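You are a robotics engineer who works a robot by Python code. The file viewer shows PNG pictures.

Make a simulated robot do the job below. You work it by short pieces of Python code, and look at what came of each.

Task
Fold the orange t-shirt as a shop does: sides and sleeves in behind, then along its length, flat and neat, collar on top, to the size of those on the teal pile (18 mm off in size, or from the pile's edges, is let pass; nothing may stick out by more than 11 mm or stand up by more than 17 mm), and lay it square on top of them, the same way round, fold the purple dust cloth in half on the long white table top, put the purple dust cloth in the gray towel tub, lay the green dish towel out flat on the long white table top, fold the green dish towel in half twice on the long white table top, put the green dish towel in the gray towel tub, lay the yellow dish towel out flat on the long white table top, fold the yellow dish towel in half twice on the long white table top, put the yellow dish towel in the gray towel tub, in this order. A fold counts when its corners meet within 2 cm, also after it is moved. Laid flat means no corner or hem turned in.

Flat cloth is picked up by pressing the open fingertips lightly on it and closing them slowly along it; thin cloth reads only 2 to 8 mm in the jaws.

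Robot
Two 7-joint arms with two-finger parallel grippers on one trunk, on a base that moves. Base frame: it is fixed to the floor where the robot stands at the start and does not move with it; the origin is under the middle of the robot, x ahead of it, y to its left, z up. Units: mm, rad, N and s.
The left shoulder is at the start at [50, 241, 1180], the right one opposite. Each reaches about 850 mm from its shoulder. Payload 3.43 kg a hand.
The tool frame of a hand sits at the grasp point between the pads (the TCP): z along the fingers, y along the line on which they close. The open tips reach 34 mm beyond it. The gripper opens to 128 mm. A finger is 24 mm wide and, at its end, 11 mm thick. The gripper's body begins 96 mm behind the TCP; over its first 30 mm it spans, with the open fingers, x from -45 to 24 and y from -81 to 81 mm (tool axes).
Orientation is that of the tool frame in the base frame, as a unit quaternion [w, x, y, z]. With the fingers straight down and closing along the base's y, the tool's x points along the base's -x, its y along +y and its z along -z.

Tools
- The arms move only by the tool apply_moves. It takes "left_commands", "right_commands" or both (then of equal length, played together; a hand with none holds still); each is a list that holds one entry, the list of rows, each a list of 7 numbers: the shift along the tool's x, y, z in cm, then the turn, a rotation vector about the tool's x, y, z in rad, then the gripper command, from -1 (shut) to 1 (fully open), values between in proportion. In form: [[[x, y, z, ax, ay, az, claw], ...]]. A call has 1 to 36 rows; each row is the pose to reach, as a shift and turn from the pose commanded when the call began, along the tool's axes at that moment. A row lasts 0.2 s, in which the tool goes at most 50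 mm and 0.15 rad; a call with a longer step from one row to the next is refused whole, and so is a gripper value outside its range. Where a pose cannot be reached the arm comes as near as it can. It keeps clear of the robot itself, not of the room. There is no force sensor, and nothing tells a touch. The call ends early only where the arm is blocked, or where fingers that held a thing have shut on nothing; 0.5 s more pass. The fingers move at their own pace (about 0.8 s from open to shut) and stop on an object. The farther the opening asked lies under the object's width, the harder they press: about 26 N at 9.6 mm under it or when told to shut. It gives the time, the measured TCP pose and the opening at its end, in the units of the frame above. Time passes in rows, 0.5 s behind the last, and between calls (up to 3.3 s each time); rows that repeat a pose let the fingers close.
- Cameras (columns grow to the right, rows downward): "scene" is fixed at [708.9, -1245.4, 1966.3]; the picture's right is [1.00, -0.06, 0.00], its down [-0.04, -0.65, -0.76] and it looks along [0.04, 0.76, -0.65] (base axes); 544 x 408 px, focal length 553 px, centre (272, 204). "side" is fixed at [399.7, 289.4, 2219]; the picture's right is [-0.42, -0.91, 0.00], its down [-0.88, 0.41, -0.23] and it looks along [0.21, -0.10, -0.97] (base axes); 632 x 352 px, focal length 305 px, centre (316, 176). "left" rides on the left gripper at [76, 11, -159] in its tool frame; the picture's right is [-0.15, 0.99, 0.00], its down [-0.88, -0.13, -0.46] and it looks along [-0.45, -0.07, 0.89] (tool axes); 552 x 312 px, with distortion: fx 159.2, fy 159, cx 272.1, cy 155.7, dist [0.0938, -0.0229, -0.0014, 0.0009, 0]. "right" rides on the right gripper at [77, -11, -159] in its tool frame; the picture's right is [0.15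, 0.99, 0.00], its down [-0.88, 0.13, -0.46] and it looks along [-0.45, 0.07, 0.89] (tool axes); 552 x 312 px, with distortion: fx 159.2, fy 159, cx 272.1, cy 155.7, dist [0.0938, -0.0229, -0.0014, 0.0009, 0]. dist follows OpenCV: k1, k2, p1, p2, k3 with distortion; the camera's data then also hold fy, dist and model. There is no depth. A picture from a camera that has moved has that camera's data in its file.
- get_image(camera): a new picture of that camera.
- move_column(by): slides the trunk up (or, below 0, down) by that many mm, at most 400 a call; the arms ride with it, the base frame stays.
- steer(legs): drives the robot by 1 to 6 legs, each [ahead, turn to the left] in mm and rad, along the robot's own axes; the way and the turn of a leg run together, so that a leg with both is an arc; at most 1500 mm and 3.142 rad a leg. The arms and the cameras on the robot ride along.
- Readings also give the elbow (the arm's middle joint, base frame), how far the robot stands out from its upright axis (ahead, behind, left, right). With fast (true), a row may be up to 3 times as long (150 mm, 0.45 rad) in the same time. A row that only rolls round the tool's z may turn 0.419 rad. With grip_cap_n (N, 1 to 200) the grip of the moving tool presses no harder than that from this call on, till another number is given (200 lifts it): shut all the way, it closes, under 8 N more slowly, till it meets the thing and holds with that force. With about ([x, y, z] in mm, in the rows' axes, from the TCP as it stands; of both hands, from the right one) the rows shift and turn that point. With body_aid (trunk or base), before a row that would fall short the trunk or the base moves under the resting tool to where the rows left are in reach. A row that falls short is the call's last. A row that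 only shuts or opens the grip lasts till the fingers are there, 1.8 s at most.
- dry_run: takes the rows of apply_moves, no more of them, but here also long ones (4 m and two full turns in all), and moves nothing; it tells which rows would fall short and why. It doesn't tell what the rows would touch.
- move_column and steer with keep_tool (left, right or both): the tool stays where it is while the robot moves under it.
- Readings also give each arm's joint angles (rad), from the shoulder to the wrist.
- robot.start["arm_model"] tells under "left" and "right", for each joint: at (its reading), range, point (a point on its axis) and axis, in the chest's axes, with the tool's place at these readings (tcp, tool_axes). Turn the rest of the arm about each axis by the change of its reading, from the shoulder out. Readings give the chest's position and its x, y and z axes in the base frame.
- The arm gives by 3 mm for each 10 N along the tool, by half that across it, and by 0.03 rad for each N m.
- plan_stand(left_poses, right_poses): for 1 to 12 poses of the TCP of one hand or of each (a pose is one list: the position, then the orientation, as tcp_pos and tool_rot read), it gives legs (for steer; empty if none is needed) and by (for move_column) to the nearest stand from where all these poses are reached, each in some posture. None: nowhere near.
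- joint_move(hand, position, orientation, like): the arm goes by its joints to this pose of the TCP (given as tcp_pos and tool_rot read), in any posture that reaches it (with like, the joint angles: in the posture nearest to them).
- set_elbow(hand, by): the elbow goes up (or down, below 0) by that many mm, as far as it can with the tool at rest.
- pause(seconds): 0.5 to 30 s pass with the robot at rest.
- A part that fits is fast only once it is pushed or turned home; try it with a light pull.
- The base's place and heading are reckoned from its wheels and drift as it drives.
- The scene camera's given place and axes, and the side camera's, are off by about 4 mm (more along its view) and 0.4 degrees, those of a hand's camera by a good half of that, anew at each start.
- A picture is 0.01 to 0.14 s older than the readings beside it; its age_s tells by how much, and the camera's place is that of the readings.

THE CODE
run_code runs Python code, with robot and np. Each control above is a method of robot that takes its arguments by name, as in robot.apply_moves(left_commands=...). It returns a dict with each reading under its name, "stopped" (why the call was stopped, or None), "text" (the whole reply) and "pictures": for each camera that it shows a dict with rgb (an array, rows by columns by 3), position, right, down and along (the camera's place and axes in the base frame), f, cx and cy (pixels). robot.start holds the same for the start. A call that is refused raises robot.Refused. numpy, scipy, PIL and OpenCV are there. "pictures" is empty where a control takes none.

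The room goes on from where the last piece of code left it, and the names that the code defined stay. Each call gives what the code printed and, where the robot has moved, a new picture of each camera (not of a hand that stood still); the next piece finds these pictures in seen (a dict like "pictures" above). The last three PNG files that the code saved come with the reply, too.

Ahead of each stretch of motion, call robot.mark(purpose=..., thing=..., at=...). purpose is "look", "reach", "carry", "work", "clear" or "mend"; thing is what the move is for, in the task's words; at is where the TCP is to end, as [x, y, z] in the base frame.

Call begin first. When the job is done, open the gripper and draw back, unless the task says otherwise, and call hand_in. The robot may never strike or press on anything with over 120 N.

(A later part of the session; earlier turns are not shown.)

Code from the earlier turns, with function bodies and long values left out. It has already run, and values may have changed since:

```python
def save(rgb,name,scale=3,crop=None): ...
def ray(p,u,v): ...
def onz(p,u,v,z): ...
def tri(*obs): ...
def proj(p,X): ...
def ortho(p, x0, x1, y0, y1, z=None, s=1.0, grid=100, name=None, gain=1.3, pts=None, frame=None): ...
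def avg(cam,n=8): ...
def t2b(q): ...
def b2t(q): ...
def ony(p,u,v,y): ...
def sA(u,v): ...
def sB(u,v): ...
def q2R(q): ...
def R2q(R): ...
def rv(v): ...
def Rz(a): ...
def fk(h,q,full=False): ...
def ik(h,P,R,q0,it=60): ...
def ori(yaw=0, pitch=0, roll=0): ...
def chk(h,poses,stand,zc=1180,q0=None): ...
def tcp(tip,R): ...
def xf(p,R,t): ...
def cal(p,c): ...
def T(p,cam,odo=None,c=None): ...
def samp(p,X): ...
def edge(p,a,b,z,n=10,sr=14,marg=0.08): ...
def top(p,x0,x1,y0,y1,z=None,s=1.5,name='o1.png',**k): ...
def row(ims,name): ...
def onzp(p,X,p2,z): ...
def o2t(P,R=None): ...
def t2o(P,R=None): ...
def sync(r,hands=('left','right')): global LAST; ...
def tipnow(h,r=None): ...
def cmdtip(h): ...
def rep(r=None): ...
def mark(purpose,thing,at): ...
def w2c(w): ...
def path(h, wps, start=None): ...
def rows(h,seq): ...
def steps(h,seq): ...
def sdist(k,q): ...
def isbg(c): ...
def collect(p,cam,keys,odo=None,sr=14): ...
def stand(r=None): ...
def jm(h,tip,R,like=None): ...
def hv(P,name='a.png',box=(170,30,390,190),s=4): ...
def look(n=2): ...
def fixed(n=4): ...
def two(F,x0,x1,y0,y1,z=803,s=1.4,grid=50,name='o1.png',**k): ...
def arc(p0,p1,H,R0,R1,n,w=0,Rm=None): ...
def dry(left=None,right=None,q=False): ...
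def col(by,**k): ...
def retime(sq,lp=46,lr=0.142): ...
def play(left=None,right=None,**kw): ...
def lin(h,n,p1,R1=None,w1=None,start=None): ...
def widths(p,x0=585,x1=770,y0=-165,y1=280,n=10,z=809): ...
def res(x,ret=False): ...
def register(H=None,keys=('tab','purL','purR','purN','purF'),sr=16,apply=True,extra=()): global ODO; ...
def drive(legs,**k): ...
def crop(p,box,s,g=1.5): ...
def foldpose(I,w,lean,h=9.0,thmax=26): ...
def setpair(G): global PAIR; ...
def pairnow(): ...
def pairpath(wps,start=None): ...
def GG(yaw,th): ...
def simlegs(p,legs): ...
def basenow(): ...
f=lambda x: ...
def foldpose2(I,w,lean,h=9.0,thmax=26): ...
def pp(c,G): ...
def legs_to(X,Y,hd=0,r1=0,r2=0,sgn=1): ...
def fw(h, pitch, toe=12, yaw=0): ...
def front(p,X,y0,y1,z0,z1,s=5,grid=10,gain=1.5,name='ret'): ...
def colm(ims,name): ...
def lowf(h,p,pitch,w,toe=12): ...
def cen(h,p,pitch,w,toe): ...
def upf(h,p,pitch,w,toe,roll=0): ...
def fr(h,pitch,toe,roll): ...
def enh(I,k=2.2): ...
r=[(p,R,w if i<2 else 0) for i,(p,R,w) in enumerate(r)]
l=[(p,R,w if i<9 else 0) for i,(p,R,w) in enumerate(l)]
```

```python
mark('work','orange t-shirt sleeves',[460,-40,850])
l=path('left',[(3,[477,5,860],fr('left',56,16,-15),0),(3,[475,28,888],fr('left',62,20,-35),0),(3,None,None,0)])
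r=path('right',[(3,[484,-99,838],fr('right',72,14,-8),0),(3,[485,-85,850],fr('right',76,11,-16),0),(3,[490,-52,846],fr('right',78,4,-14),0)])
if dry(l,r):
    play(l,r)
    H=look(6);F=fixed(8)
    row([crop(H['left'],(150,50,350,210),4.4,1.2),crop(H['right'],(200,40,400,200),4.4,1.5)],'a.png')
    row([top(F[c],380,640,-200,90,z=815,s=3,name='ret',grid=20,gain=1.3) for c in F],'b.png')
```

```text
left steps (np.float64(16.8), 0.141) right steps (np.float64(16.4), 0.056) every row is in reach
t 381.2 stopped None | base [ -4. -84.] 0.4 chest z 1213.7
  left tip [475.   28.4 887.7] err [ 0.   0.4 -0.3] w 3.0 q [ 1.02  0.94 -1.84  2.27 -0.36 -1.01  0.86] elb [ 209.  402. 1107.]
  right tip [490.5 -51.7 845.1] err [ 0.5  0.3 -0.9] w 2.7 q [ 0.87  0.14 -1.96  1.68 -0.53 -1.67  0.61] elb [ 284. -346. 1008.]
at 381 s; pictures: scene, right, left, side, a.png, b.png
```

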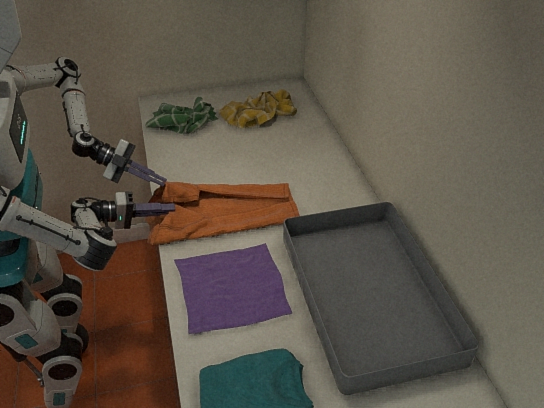

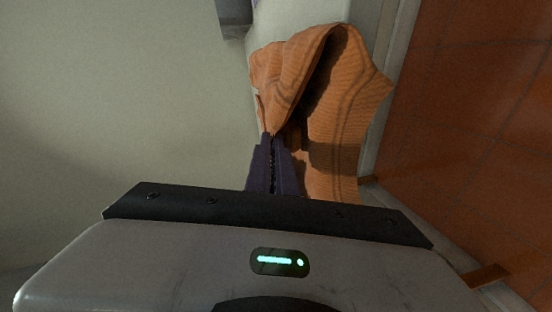

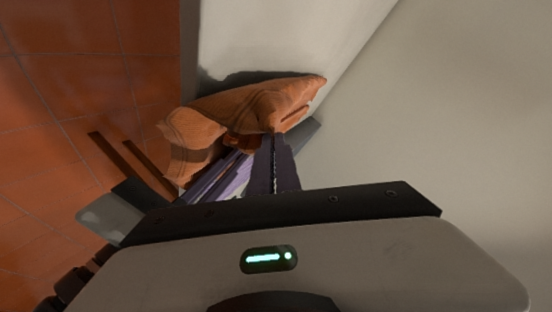

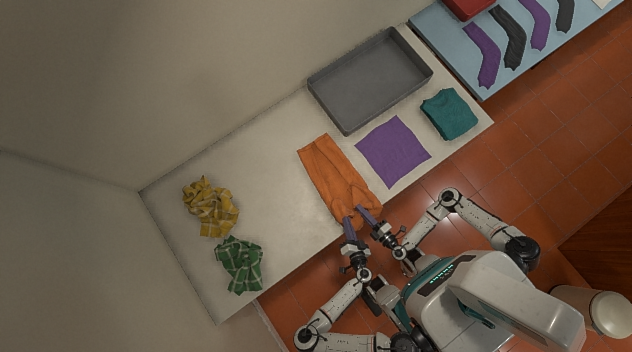

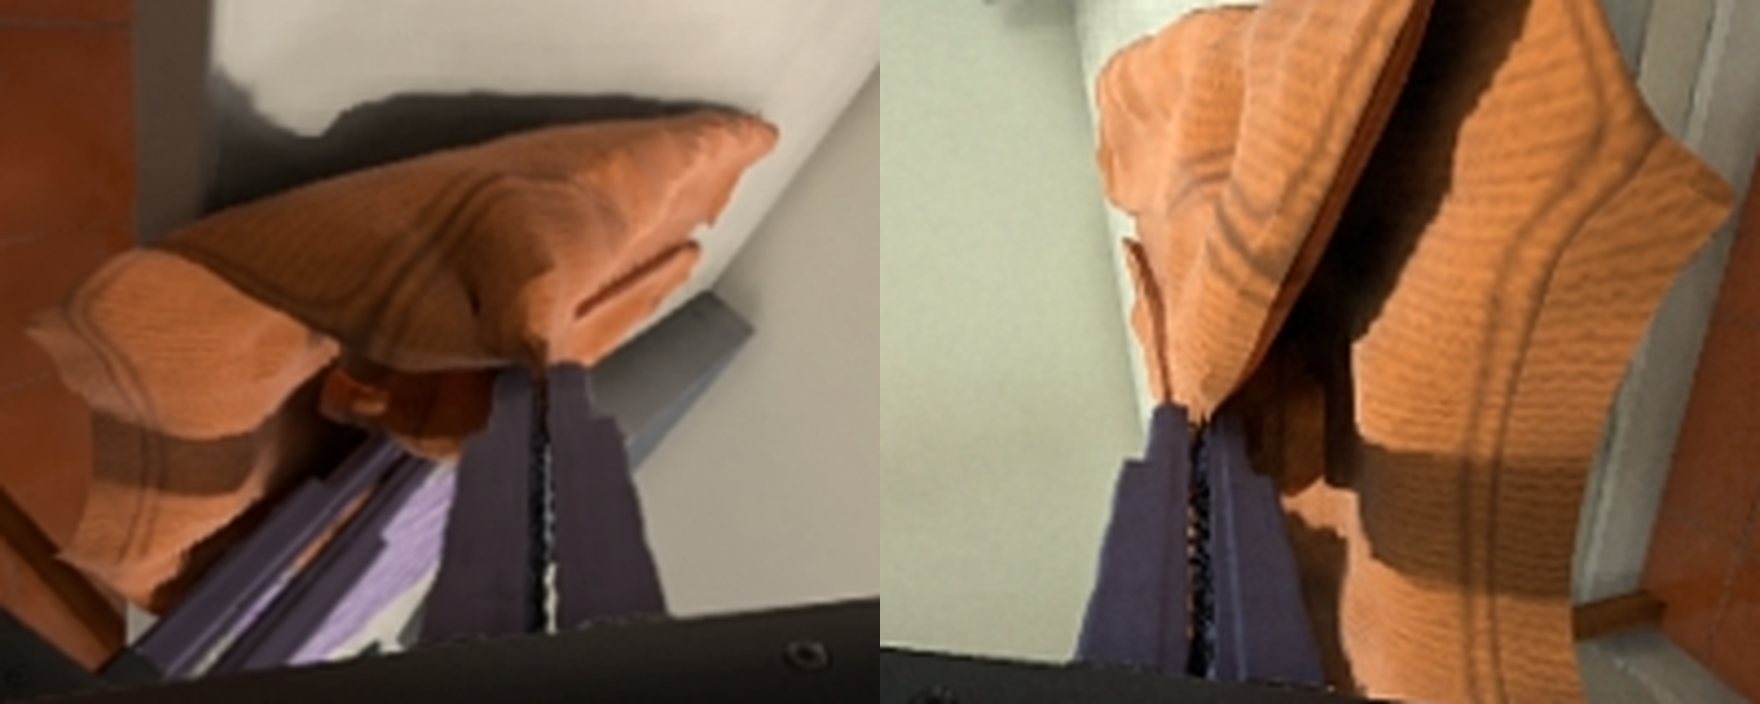

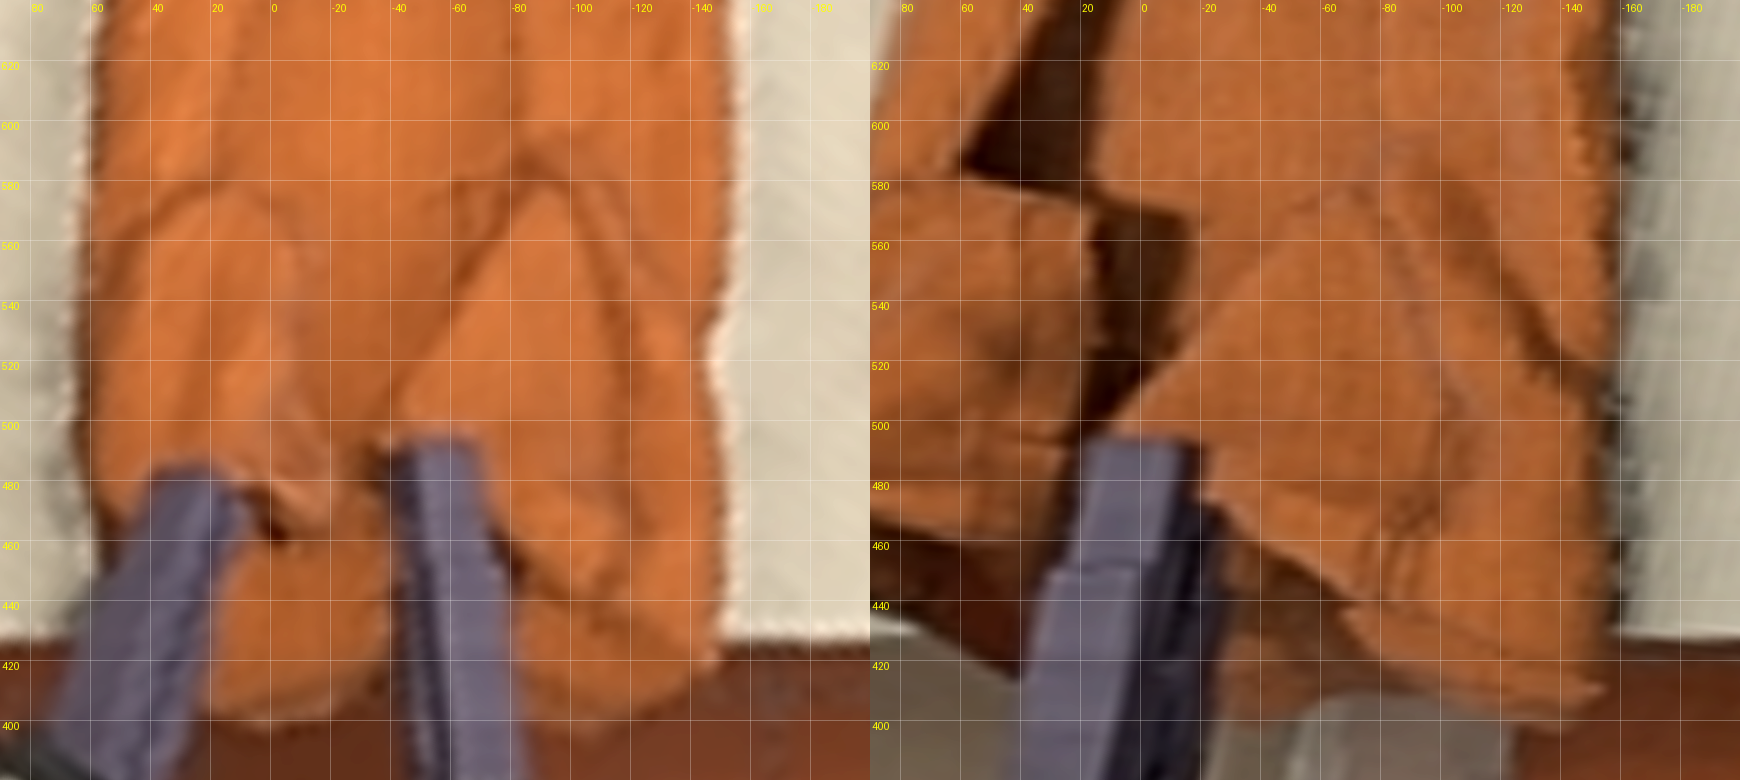

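```python
r=path('right',[(3,[488,-74,833],fr('right',72,8,-20),0),(2,[490,-70,823],fr('right',68,6,-14),0),(4,[497,-44,822],fr('right',68,0,-8),0)])
if dry(None,r):
    play(None,r)
    H=look(6);F=fixed(8)
    row([crop(H['left'],(150,50,350,210),4.4,1.2),crop(H['right'],(200,20,400,200),4,1.5)],'a.png')
    row([top(F[c],380,640,-200,90,z=812,s=3,name='ret',grid=20,gain=1.3) for c in F],'b.png')
```

```text
right steps (np.float64(12.2), 0.071) every row is in reach
t 383.6 stopped None | base [ -4. -84.] 0.4 chest z 1213.7
  left tip [475.   28.  887.8] err [-0.   0.  -0.2] w 3.0 q [ 1.02  0.94 -1.84  2.27 -0.36 -1.    0.86] elb [ 209.  402. 1107.]
  right tip [497.5 -44.1 821.6] err [ 0.5 -0.1 -0.4] w 2.7 q [ 0.9   0.09 -1.9   1.63 -0.3  -1.65  0.47] elb [ 291. -328. 1015.]
at 384 s; pictures: scene, right, side, a.png, b.png
```

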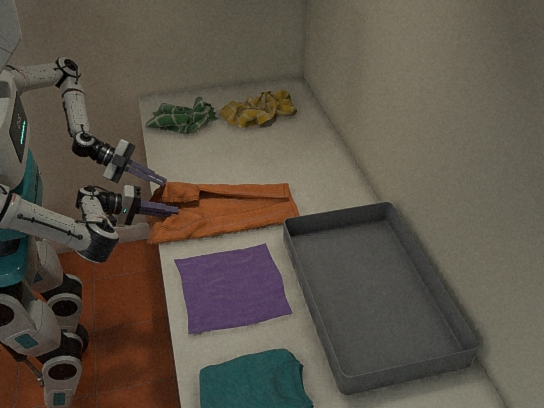

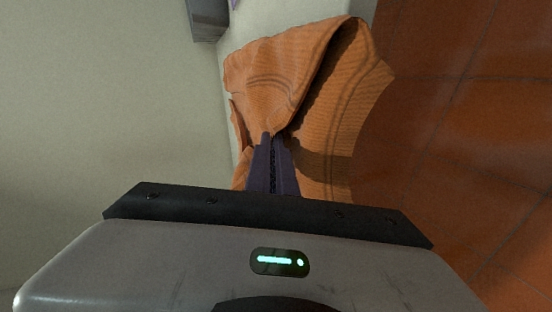

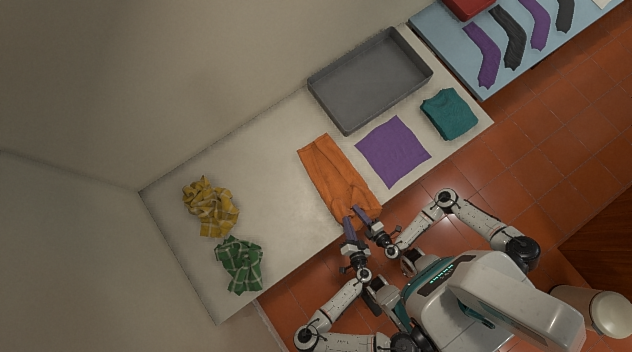

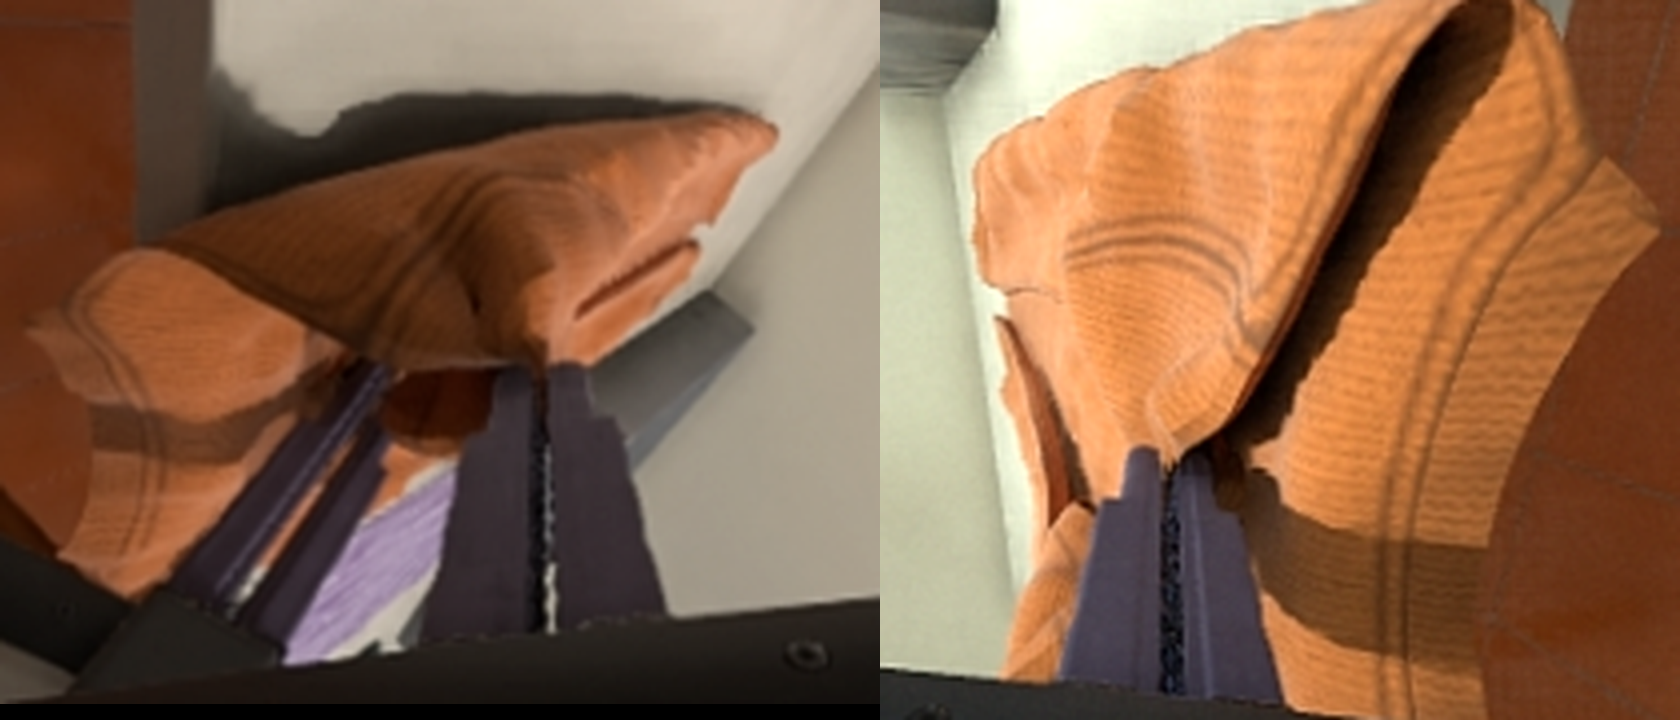

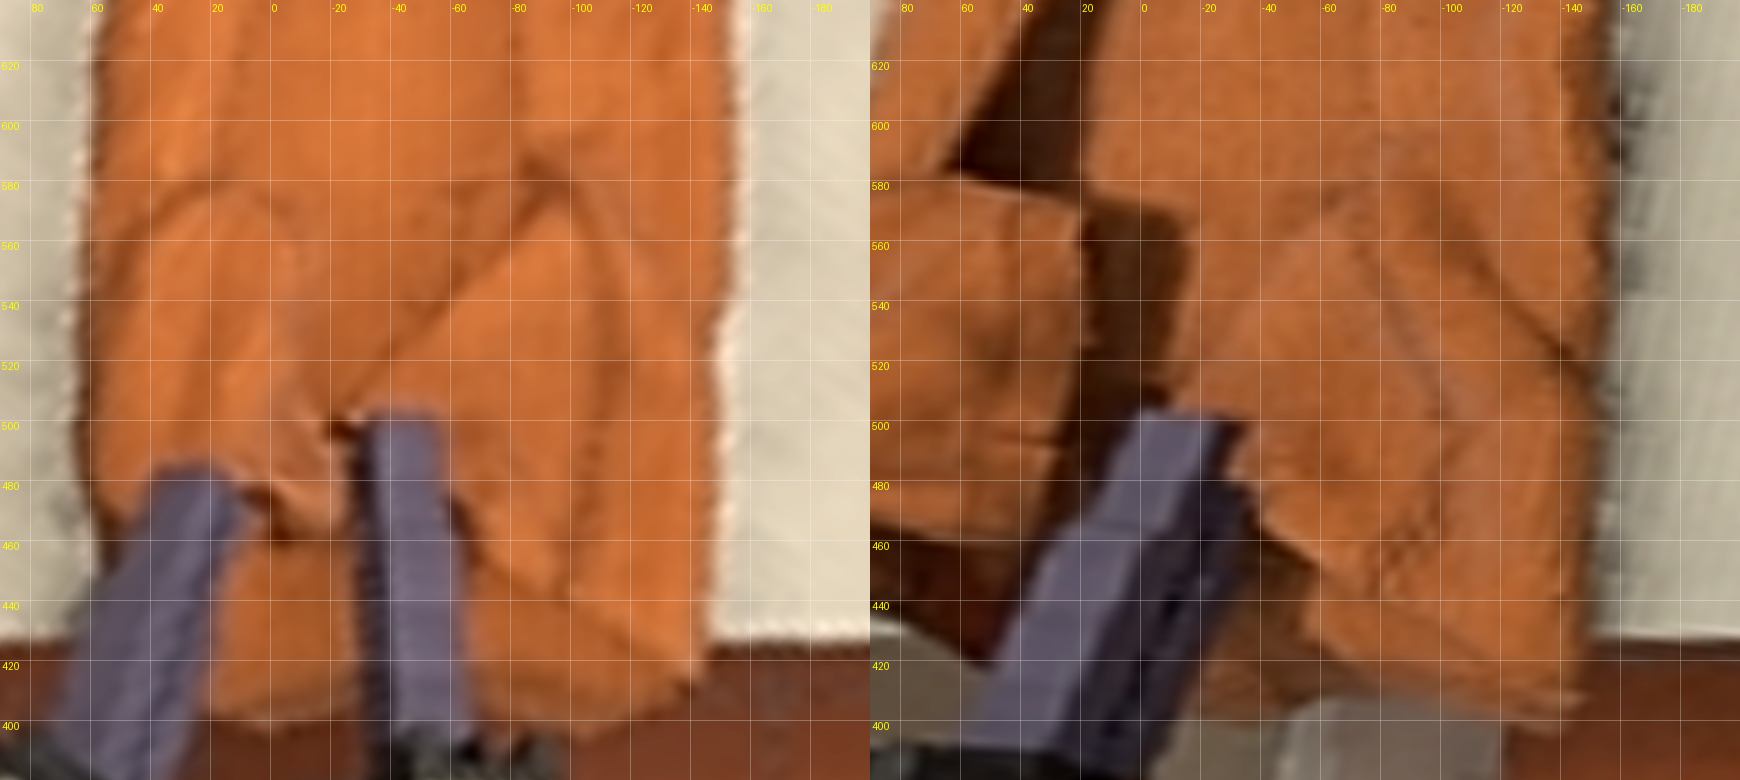

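```python
r=path('right',[(2,*lowf('right',[497,-44,819],64,20,0)),(3,*lowf('right',[470,-46,819],56,20,4)),(3,*lowf('right',[440,-150,850],56,30,14))])
if dry(None,r):
    mark('clear','orange t-shirt sleeve',tcp(*r[-1][:2]))
    play(None,r)
    H=look(6);F=fixed(8)
    row([crop(H['left'],(150,50,350,210),4.4,1.2),crop(H['right'],(180,40,380,200),4.4,1.5)],'a.png')
    row([top(F[c],380,640,-200,90,z=812,s=3,name='ret',grid=20,gain=1.3) for c in F],'b.png')
```

```text
right steps (np.float64(55.8), 0.094) every row is in reach
t 386.0 stopped None | base [ -4. -84.] 0.4 chest z 1213.4
  left tip [475.2  28.6 887.7] err [ 0.2  0.6 -0.3] w 3.0 q [ 1.02  0.94 -1.84  2.27 -0.36 -1.01  0.85] elb [ 209.  402. 1107.]
  right tip [ 449.  -149.1  862.1] err [ 0.6  0.9 -0.3] w 30.1 q [ 1.1   0.68 -1.96  2.27 -0.2  -1.37  0.31] elb [ 276. -500. 1092.]
at 386 s; pictures: scene, right, side, a.png, b.png
```

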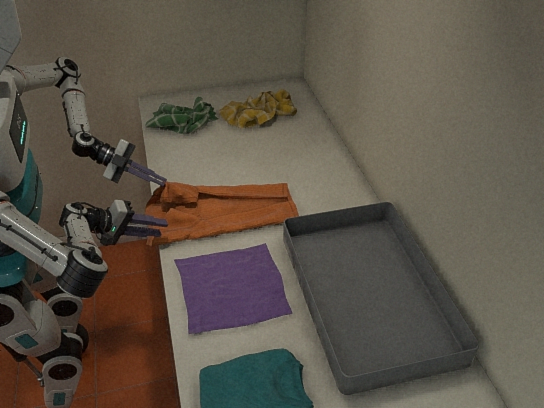

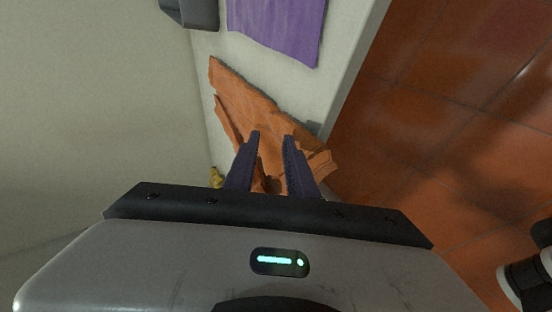

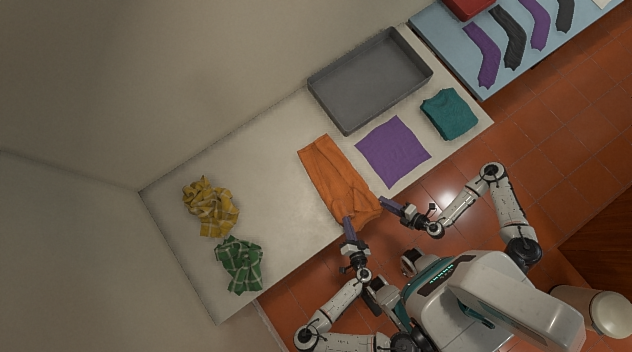

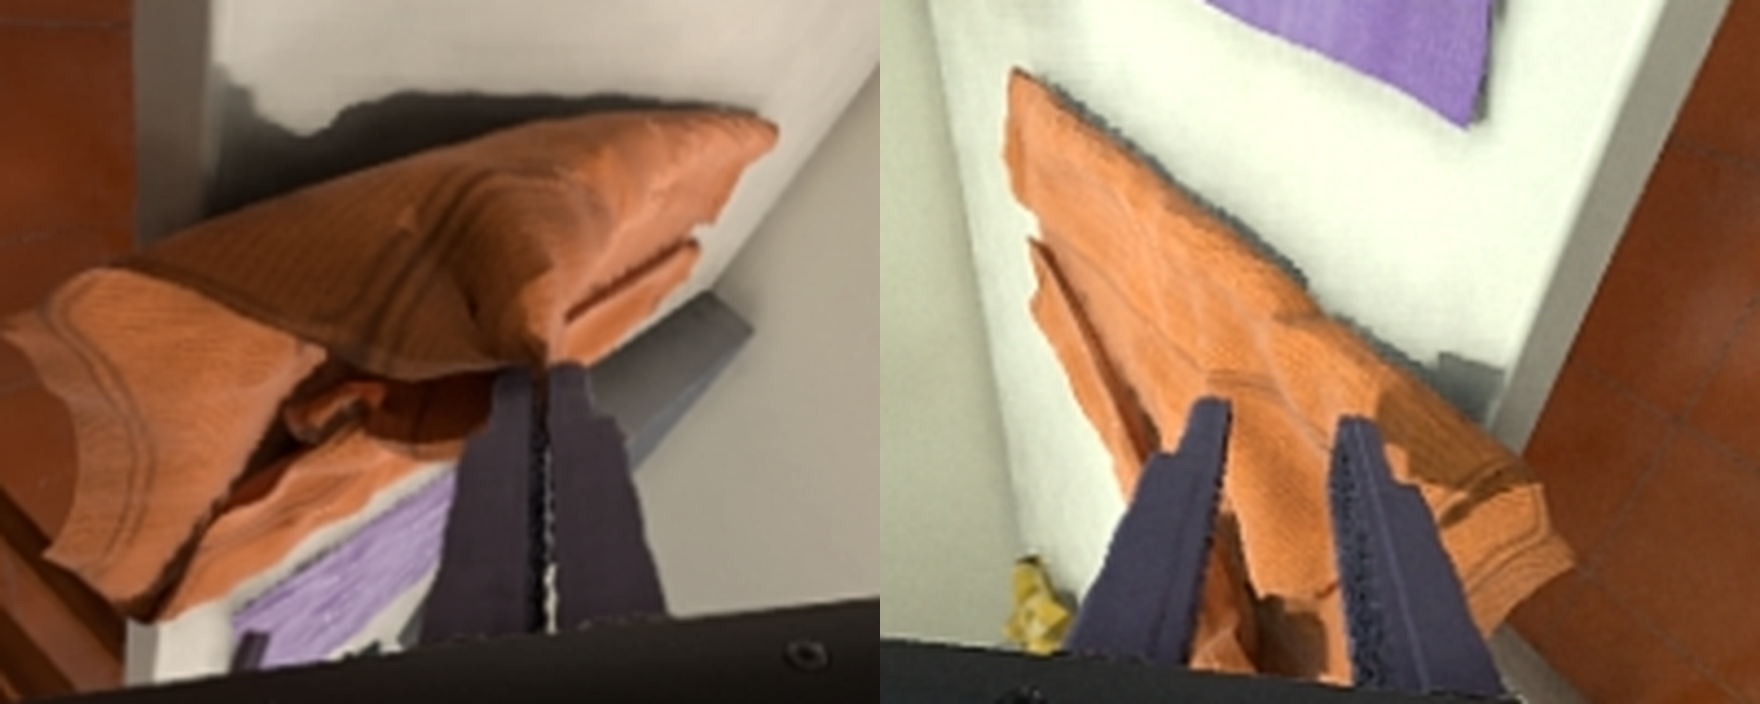

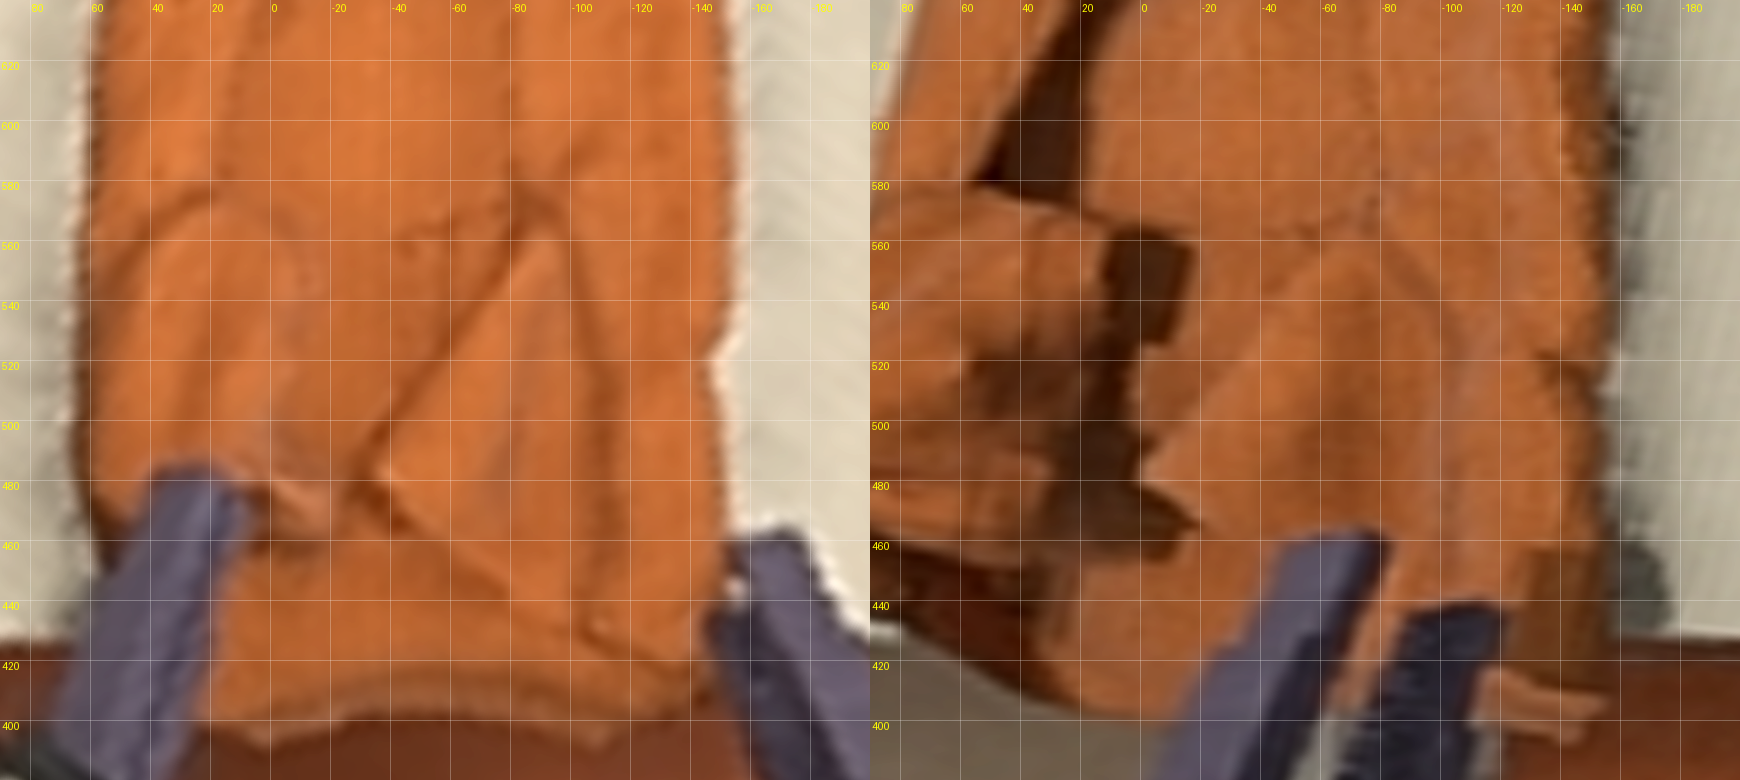

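```python
r=path('right',[(4,[480,-90,868],fr('right',76,16,55),8),(3,[522,-42,856],fr('right',85,16,90),0),(4,[524,-30,819],fr('right',85,16,90),0),(2,[524,-30,817],None,0)])
l=path('left',[(5,[475,32,888],fr('left',60,26,-22),0)])
if dry(l,r):
    mark('work','orange t-shirt sleeve',tcp(*r[-1][:2]))
    play(l,r)
    H=look(6);F=fixed(8)
    row([crop(H['left'],(150,50,350,210),4.4,1.2),crop(H['right'],(180,40,380,200),4.4,1.3)],'a.png')
    row([top(F[c],380,640,-200,90,z=812,s=3,name='ret',grid=20,gain=1.3) for c in F],'b.png')
```

```text
left steps (np.float64(2.2), 0.071) right steps (np.float64(26.2), 0.363) every row is in reach
t 390.1 stopped None | base [ -4. -84.] 0.4 chest z 1213.3
  left tip [474.3  32.  887.7] err [-0.7  0.  -0.3] w 3.0 q [ 1.1   1.03 -1.89  2.25 -0.38 -0.79  0.71] elb [ 196.  418. 1129.]
  right tip [524.7 -29.4 818.2] err [0.7 0.6 1.2] w 0.0 q [ 0.96  0.11 -2.18  1.45 -0.64 -1.47 -0.92] elb [ 300. -336. 1027.]
at 390 s; pictures: scene, right, left, side, a.png, b.png
```

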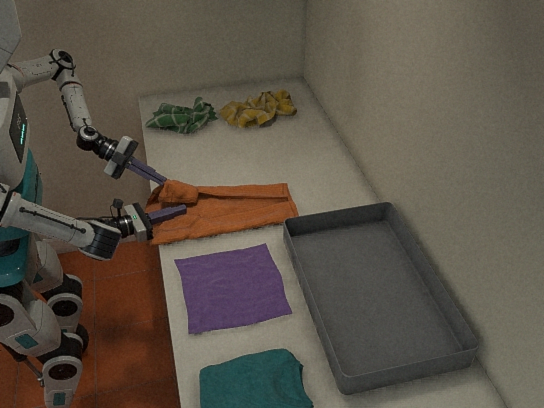

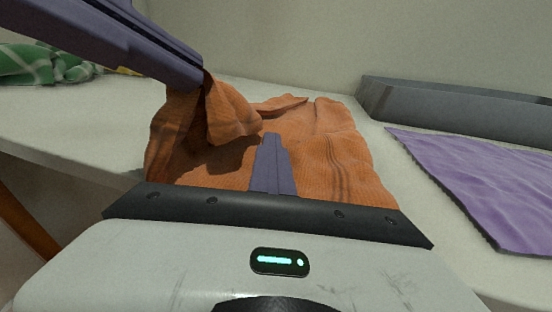

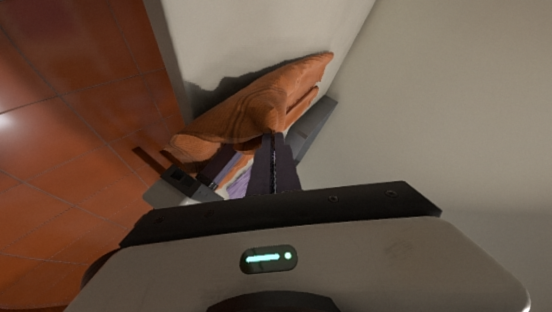

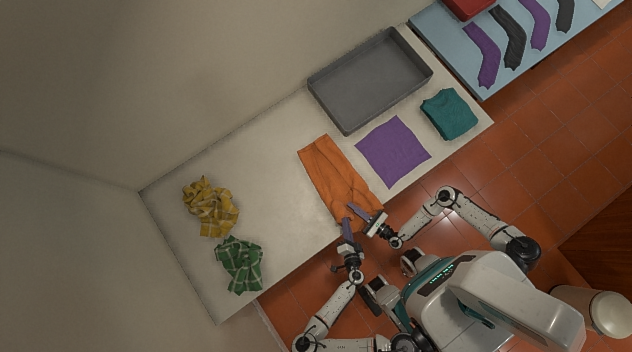

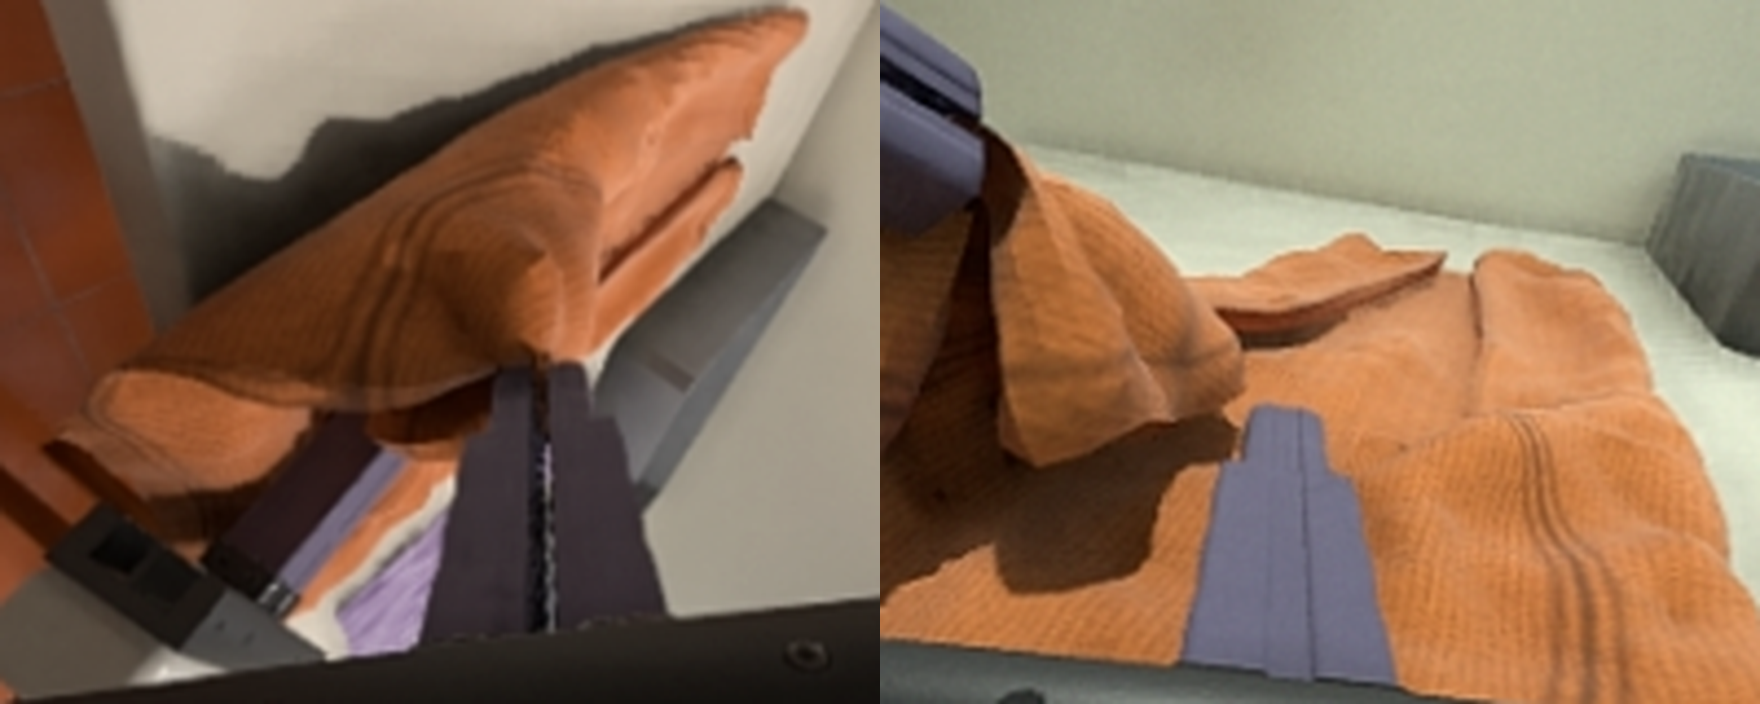

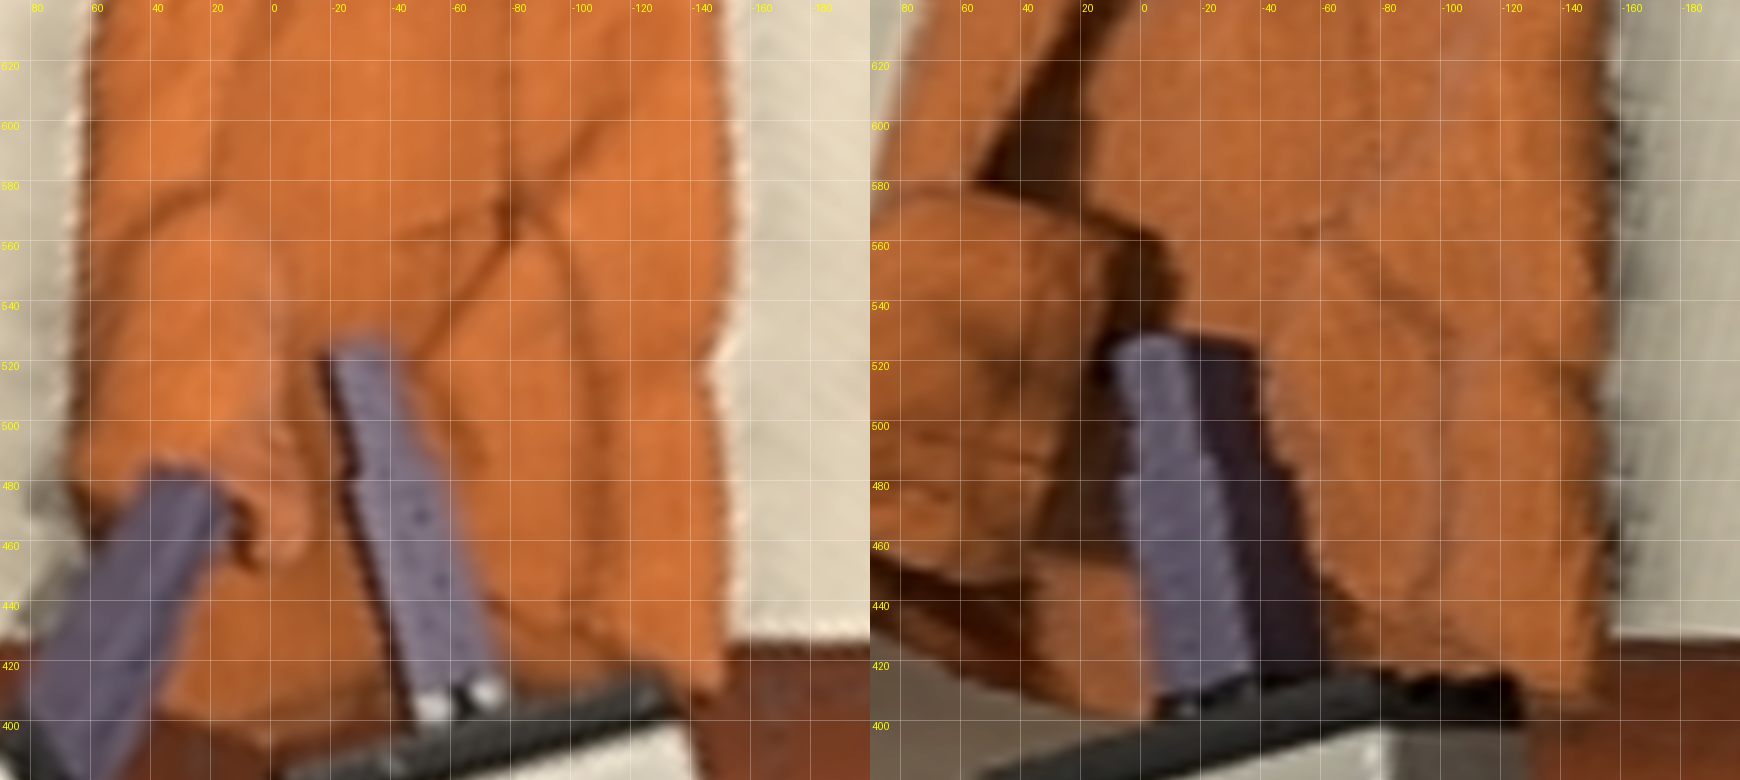

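```python
HR0=T(H['right'],'right')
r=path('right',[(2,[520,-32,845],None,0),(4,[432,-25,848],fr('right',80,22,90),30)])
if dry(None,r):
    mark('reach','orange t-shirt left cuff',[440,-10,850])
    play(None,r)
    H=look(6);F=fixed(8)
    row([crop(H['left'],(150,50,350,210),4.4,1.2),crop(H['right'],(180,30,380,190),4.4,1.3)],'a.png')
    row([top(F[c],380,640,-200,90,z=812,s=3,name='ret',grid=20,gain=1.3) for c in F],'b.png')
```

```text
right steps (np.float64(29.6), 0.047) every row is in reach
t 391.7 stopped None | base [ -4. -84.] 0.4 chest z 1213.9
  left tip [474.5  32.1 887.7] err [-0.5  0.1 -0.3] w 3.0 q [ 1.1   1.03 -1.89  2.25 -0.38 -0.79  0.71] elb [ 196.  418. 1129.]
  right tip [432.6 -25.2 847.8] err [ 0.6 -0.2 -0.2] w 30.0 q [ 0.95  0.22 -2.2   1.84 -0.7  -1.57 -1.08] elb [ 295. -372. 1027.]
at 392 s; pictures: scene, right, side, a.png, b.png
```

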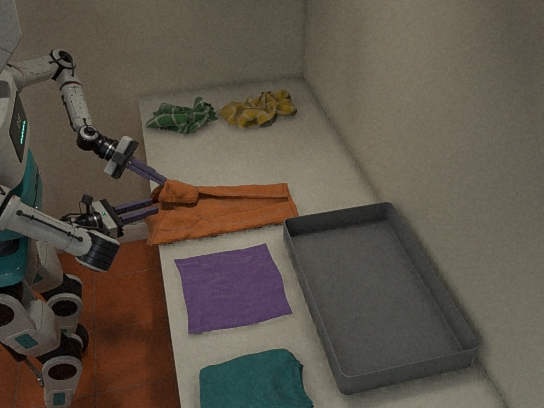

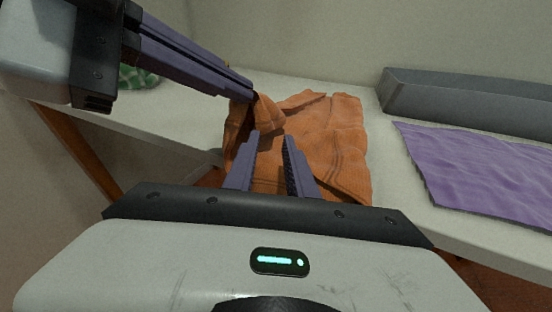

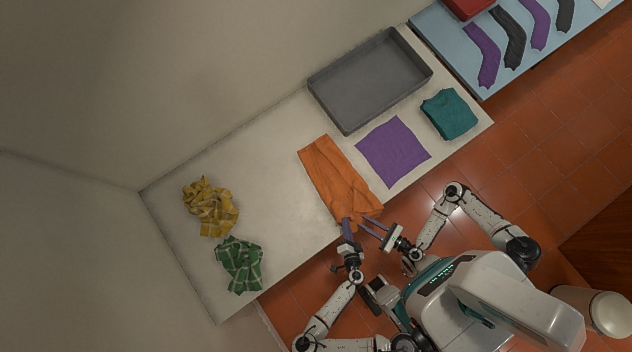

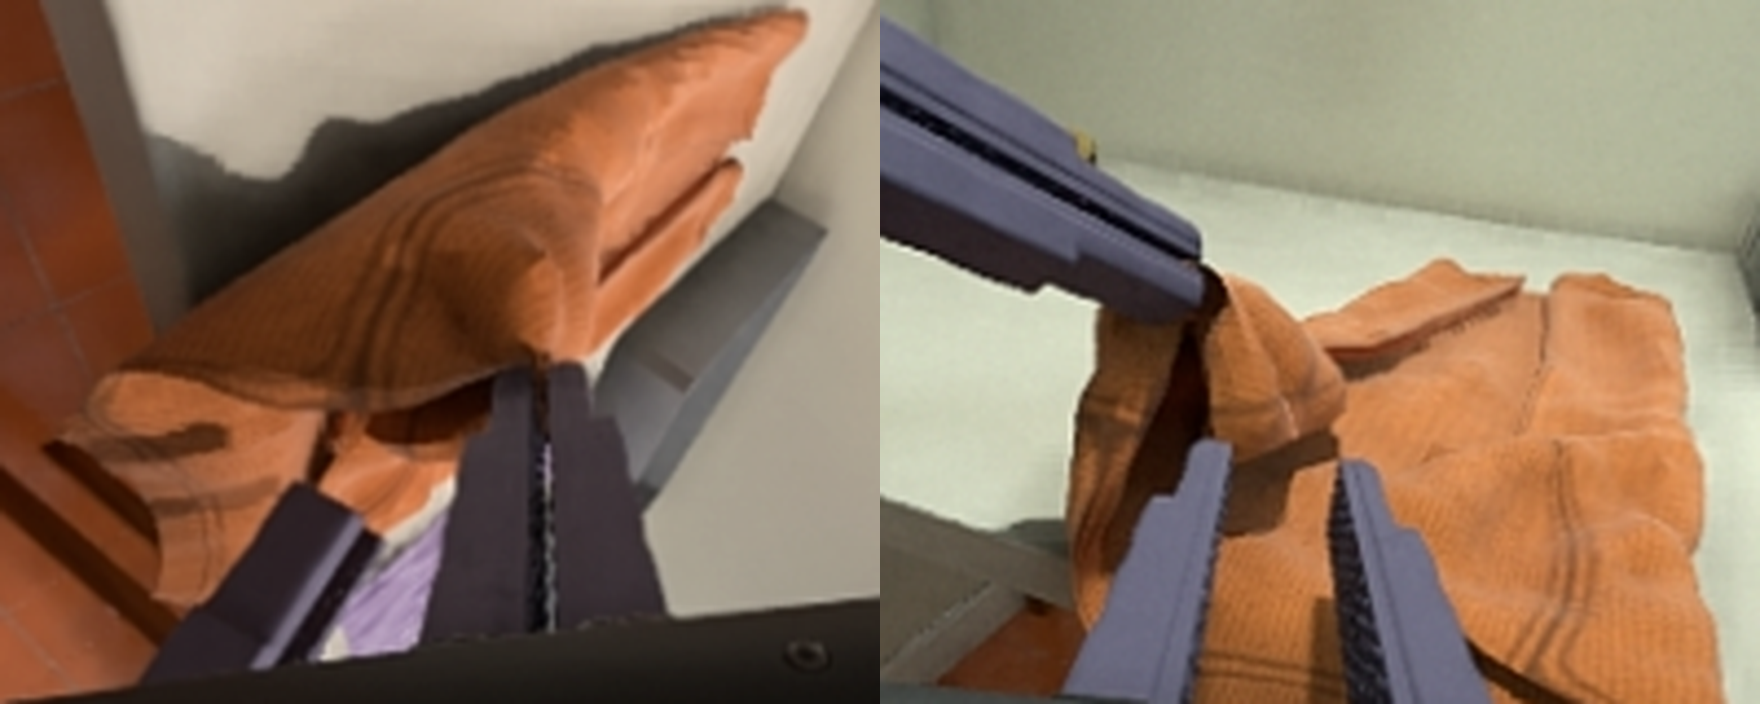

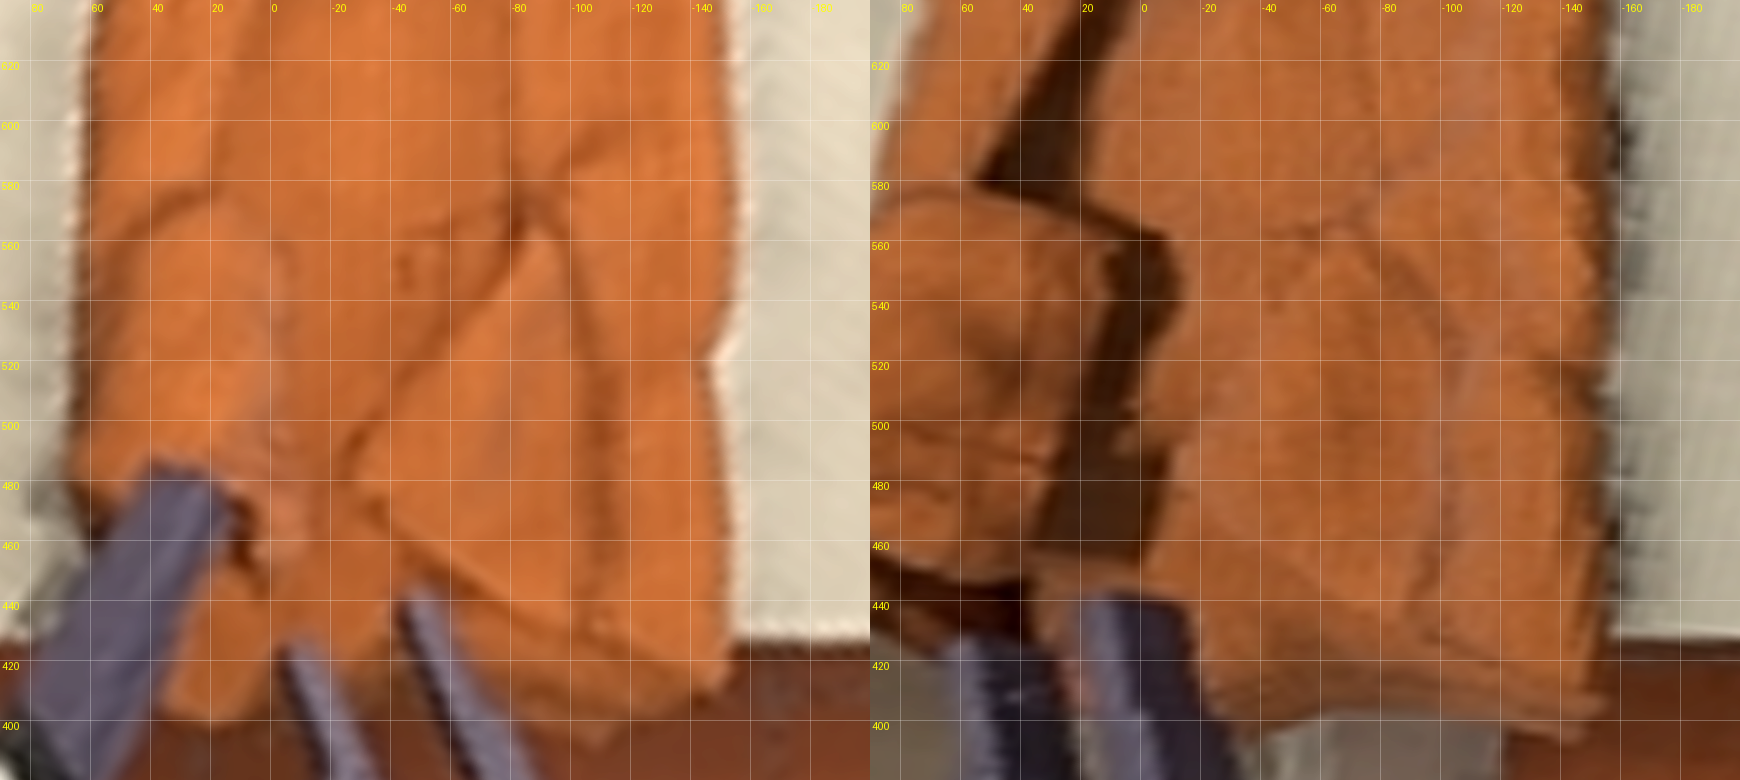

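```python
q=T(H['right'],'right');p=T(H['left'],'left')
print(tri((HR0,216.4,145.7),(q,261.8,135)),tri((HR0,207.3,141.1),(q,255.5,130)))
print('top edge',tri((HR0,180+(990-880)/4.4,40+260/4.4),(q,180+(1205-880)/4.4,30+340/4.4)))
print('stitch',tri((HR0,180+(1130-880)/4.4,40+350/4.4),(q,180+(1283-880)/4.4,30+395/4.4)))
print('cuff far',tri((HR0,180+(1243-880)/4.4,40+385/4.4),(q,180+(1345-880)/4.4,30+415/4.4)))
print(tri((p,150+372/4.4,50+435/4.4),(q,255.5,130)))
```

```text
(array([427.392, -14.195, 854.373]), [0.8, 0.8]) (array([436.963,  -0.249, 851.658]), [2.3, 2.3])
top edge (array([463.517,  17.076, 872.827]), [0.7, 0.7])
stitch (array([464.205, -11.31 , 861.092]), [0.4, 0.4])
cuff far (array([495.853, -24.725, 845.295]), [0.4, 0.4])
(array([445.891,   4.702, 848.074]), [0.8, 0.8])
at 392 s; pictures: none, as the robot has not moved
```

```python
r=path('right',[(2,[442,-6,847],fr('right',84,20,90),26),(3,[471,2,848],None,26),(3,None,None,0)])
r=[(p,R,w if i<5 else 0) for i,(p,R,w) in enumerate(r)]
if dry(None,r):
    play(None,r[:5])
    H=look(4);row([crop(H['left'],(150,50,350,210),4.4,1.2),crop(H['right'],(180,30,380,190),4.4,1.3)],'a.png')
```

```text
right steps (np.float64(12.9), 0.039) every row is in reach
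t 393.1 stopped None | base [ -4. -84.] 0.4 chest z 1213.9
  left tip [474.5  32.  887.7] err [-0.5  0.  -0.3] w 3.0 q [ 1.1   1.03 -1.89  2.25 -0.38 -0.79  0.71] elb [ 196.  418. 1129.]
  right tip [471.7   2.  847.6] err [ 0.7  0.  -0.4] w 25.9 q [ 0.93  0.12 -2.14  1.64 -0.69 -1.52 -1.07] elb [ 295. -341. 1021.]
at 393 s; pictures: scene, right, side, a.png
```

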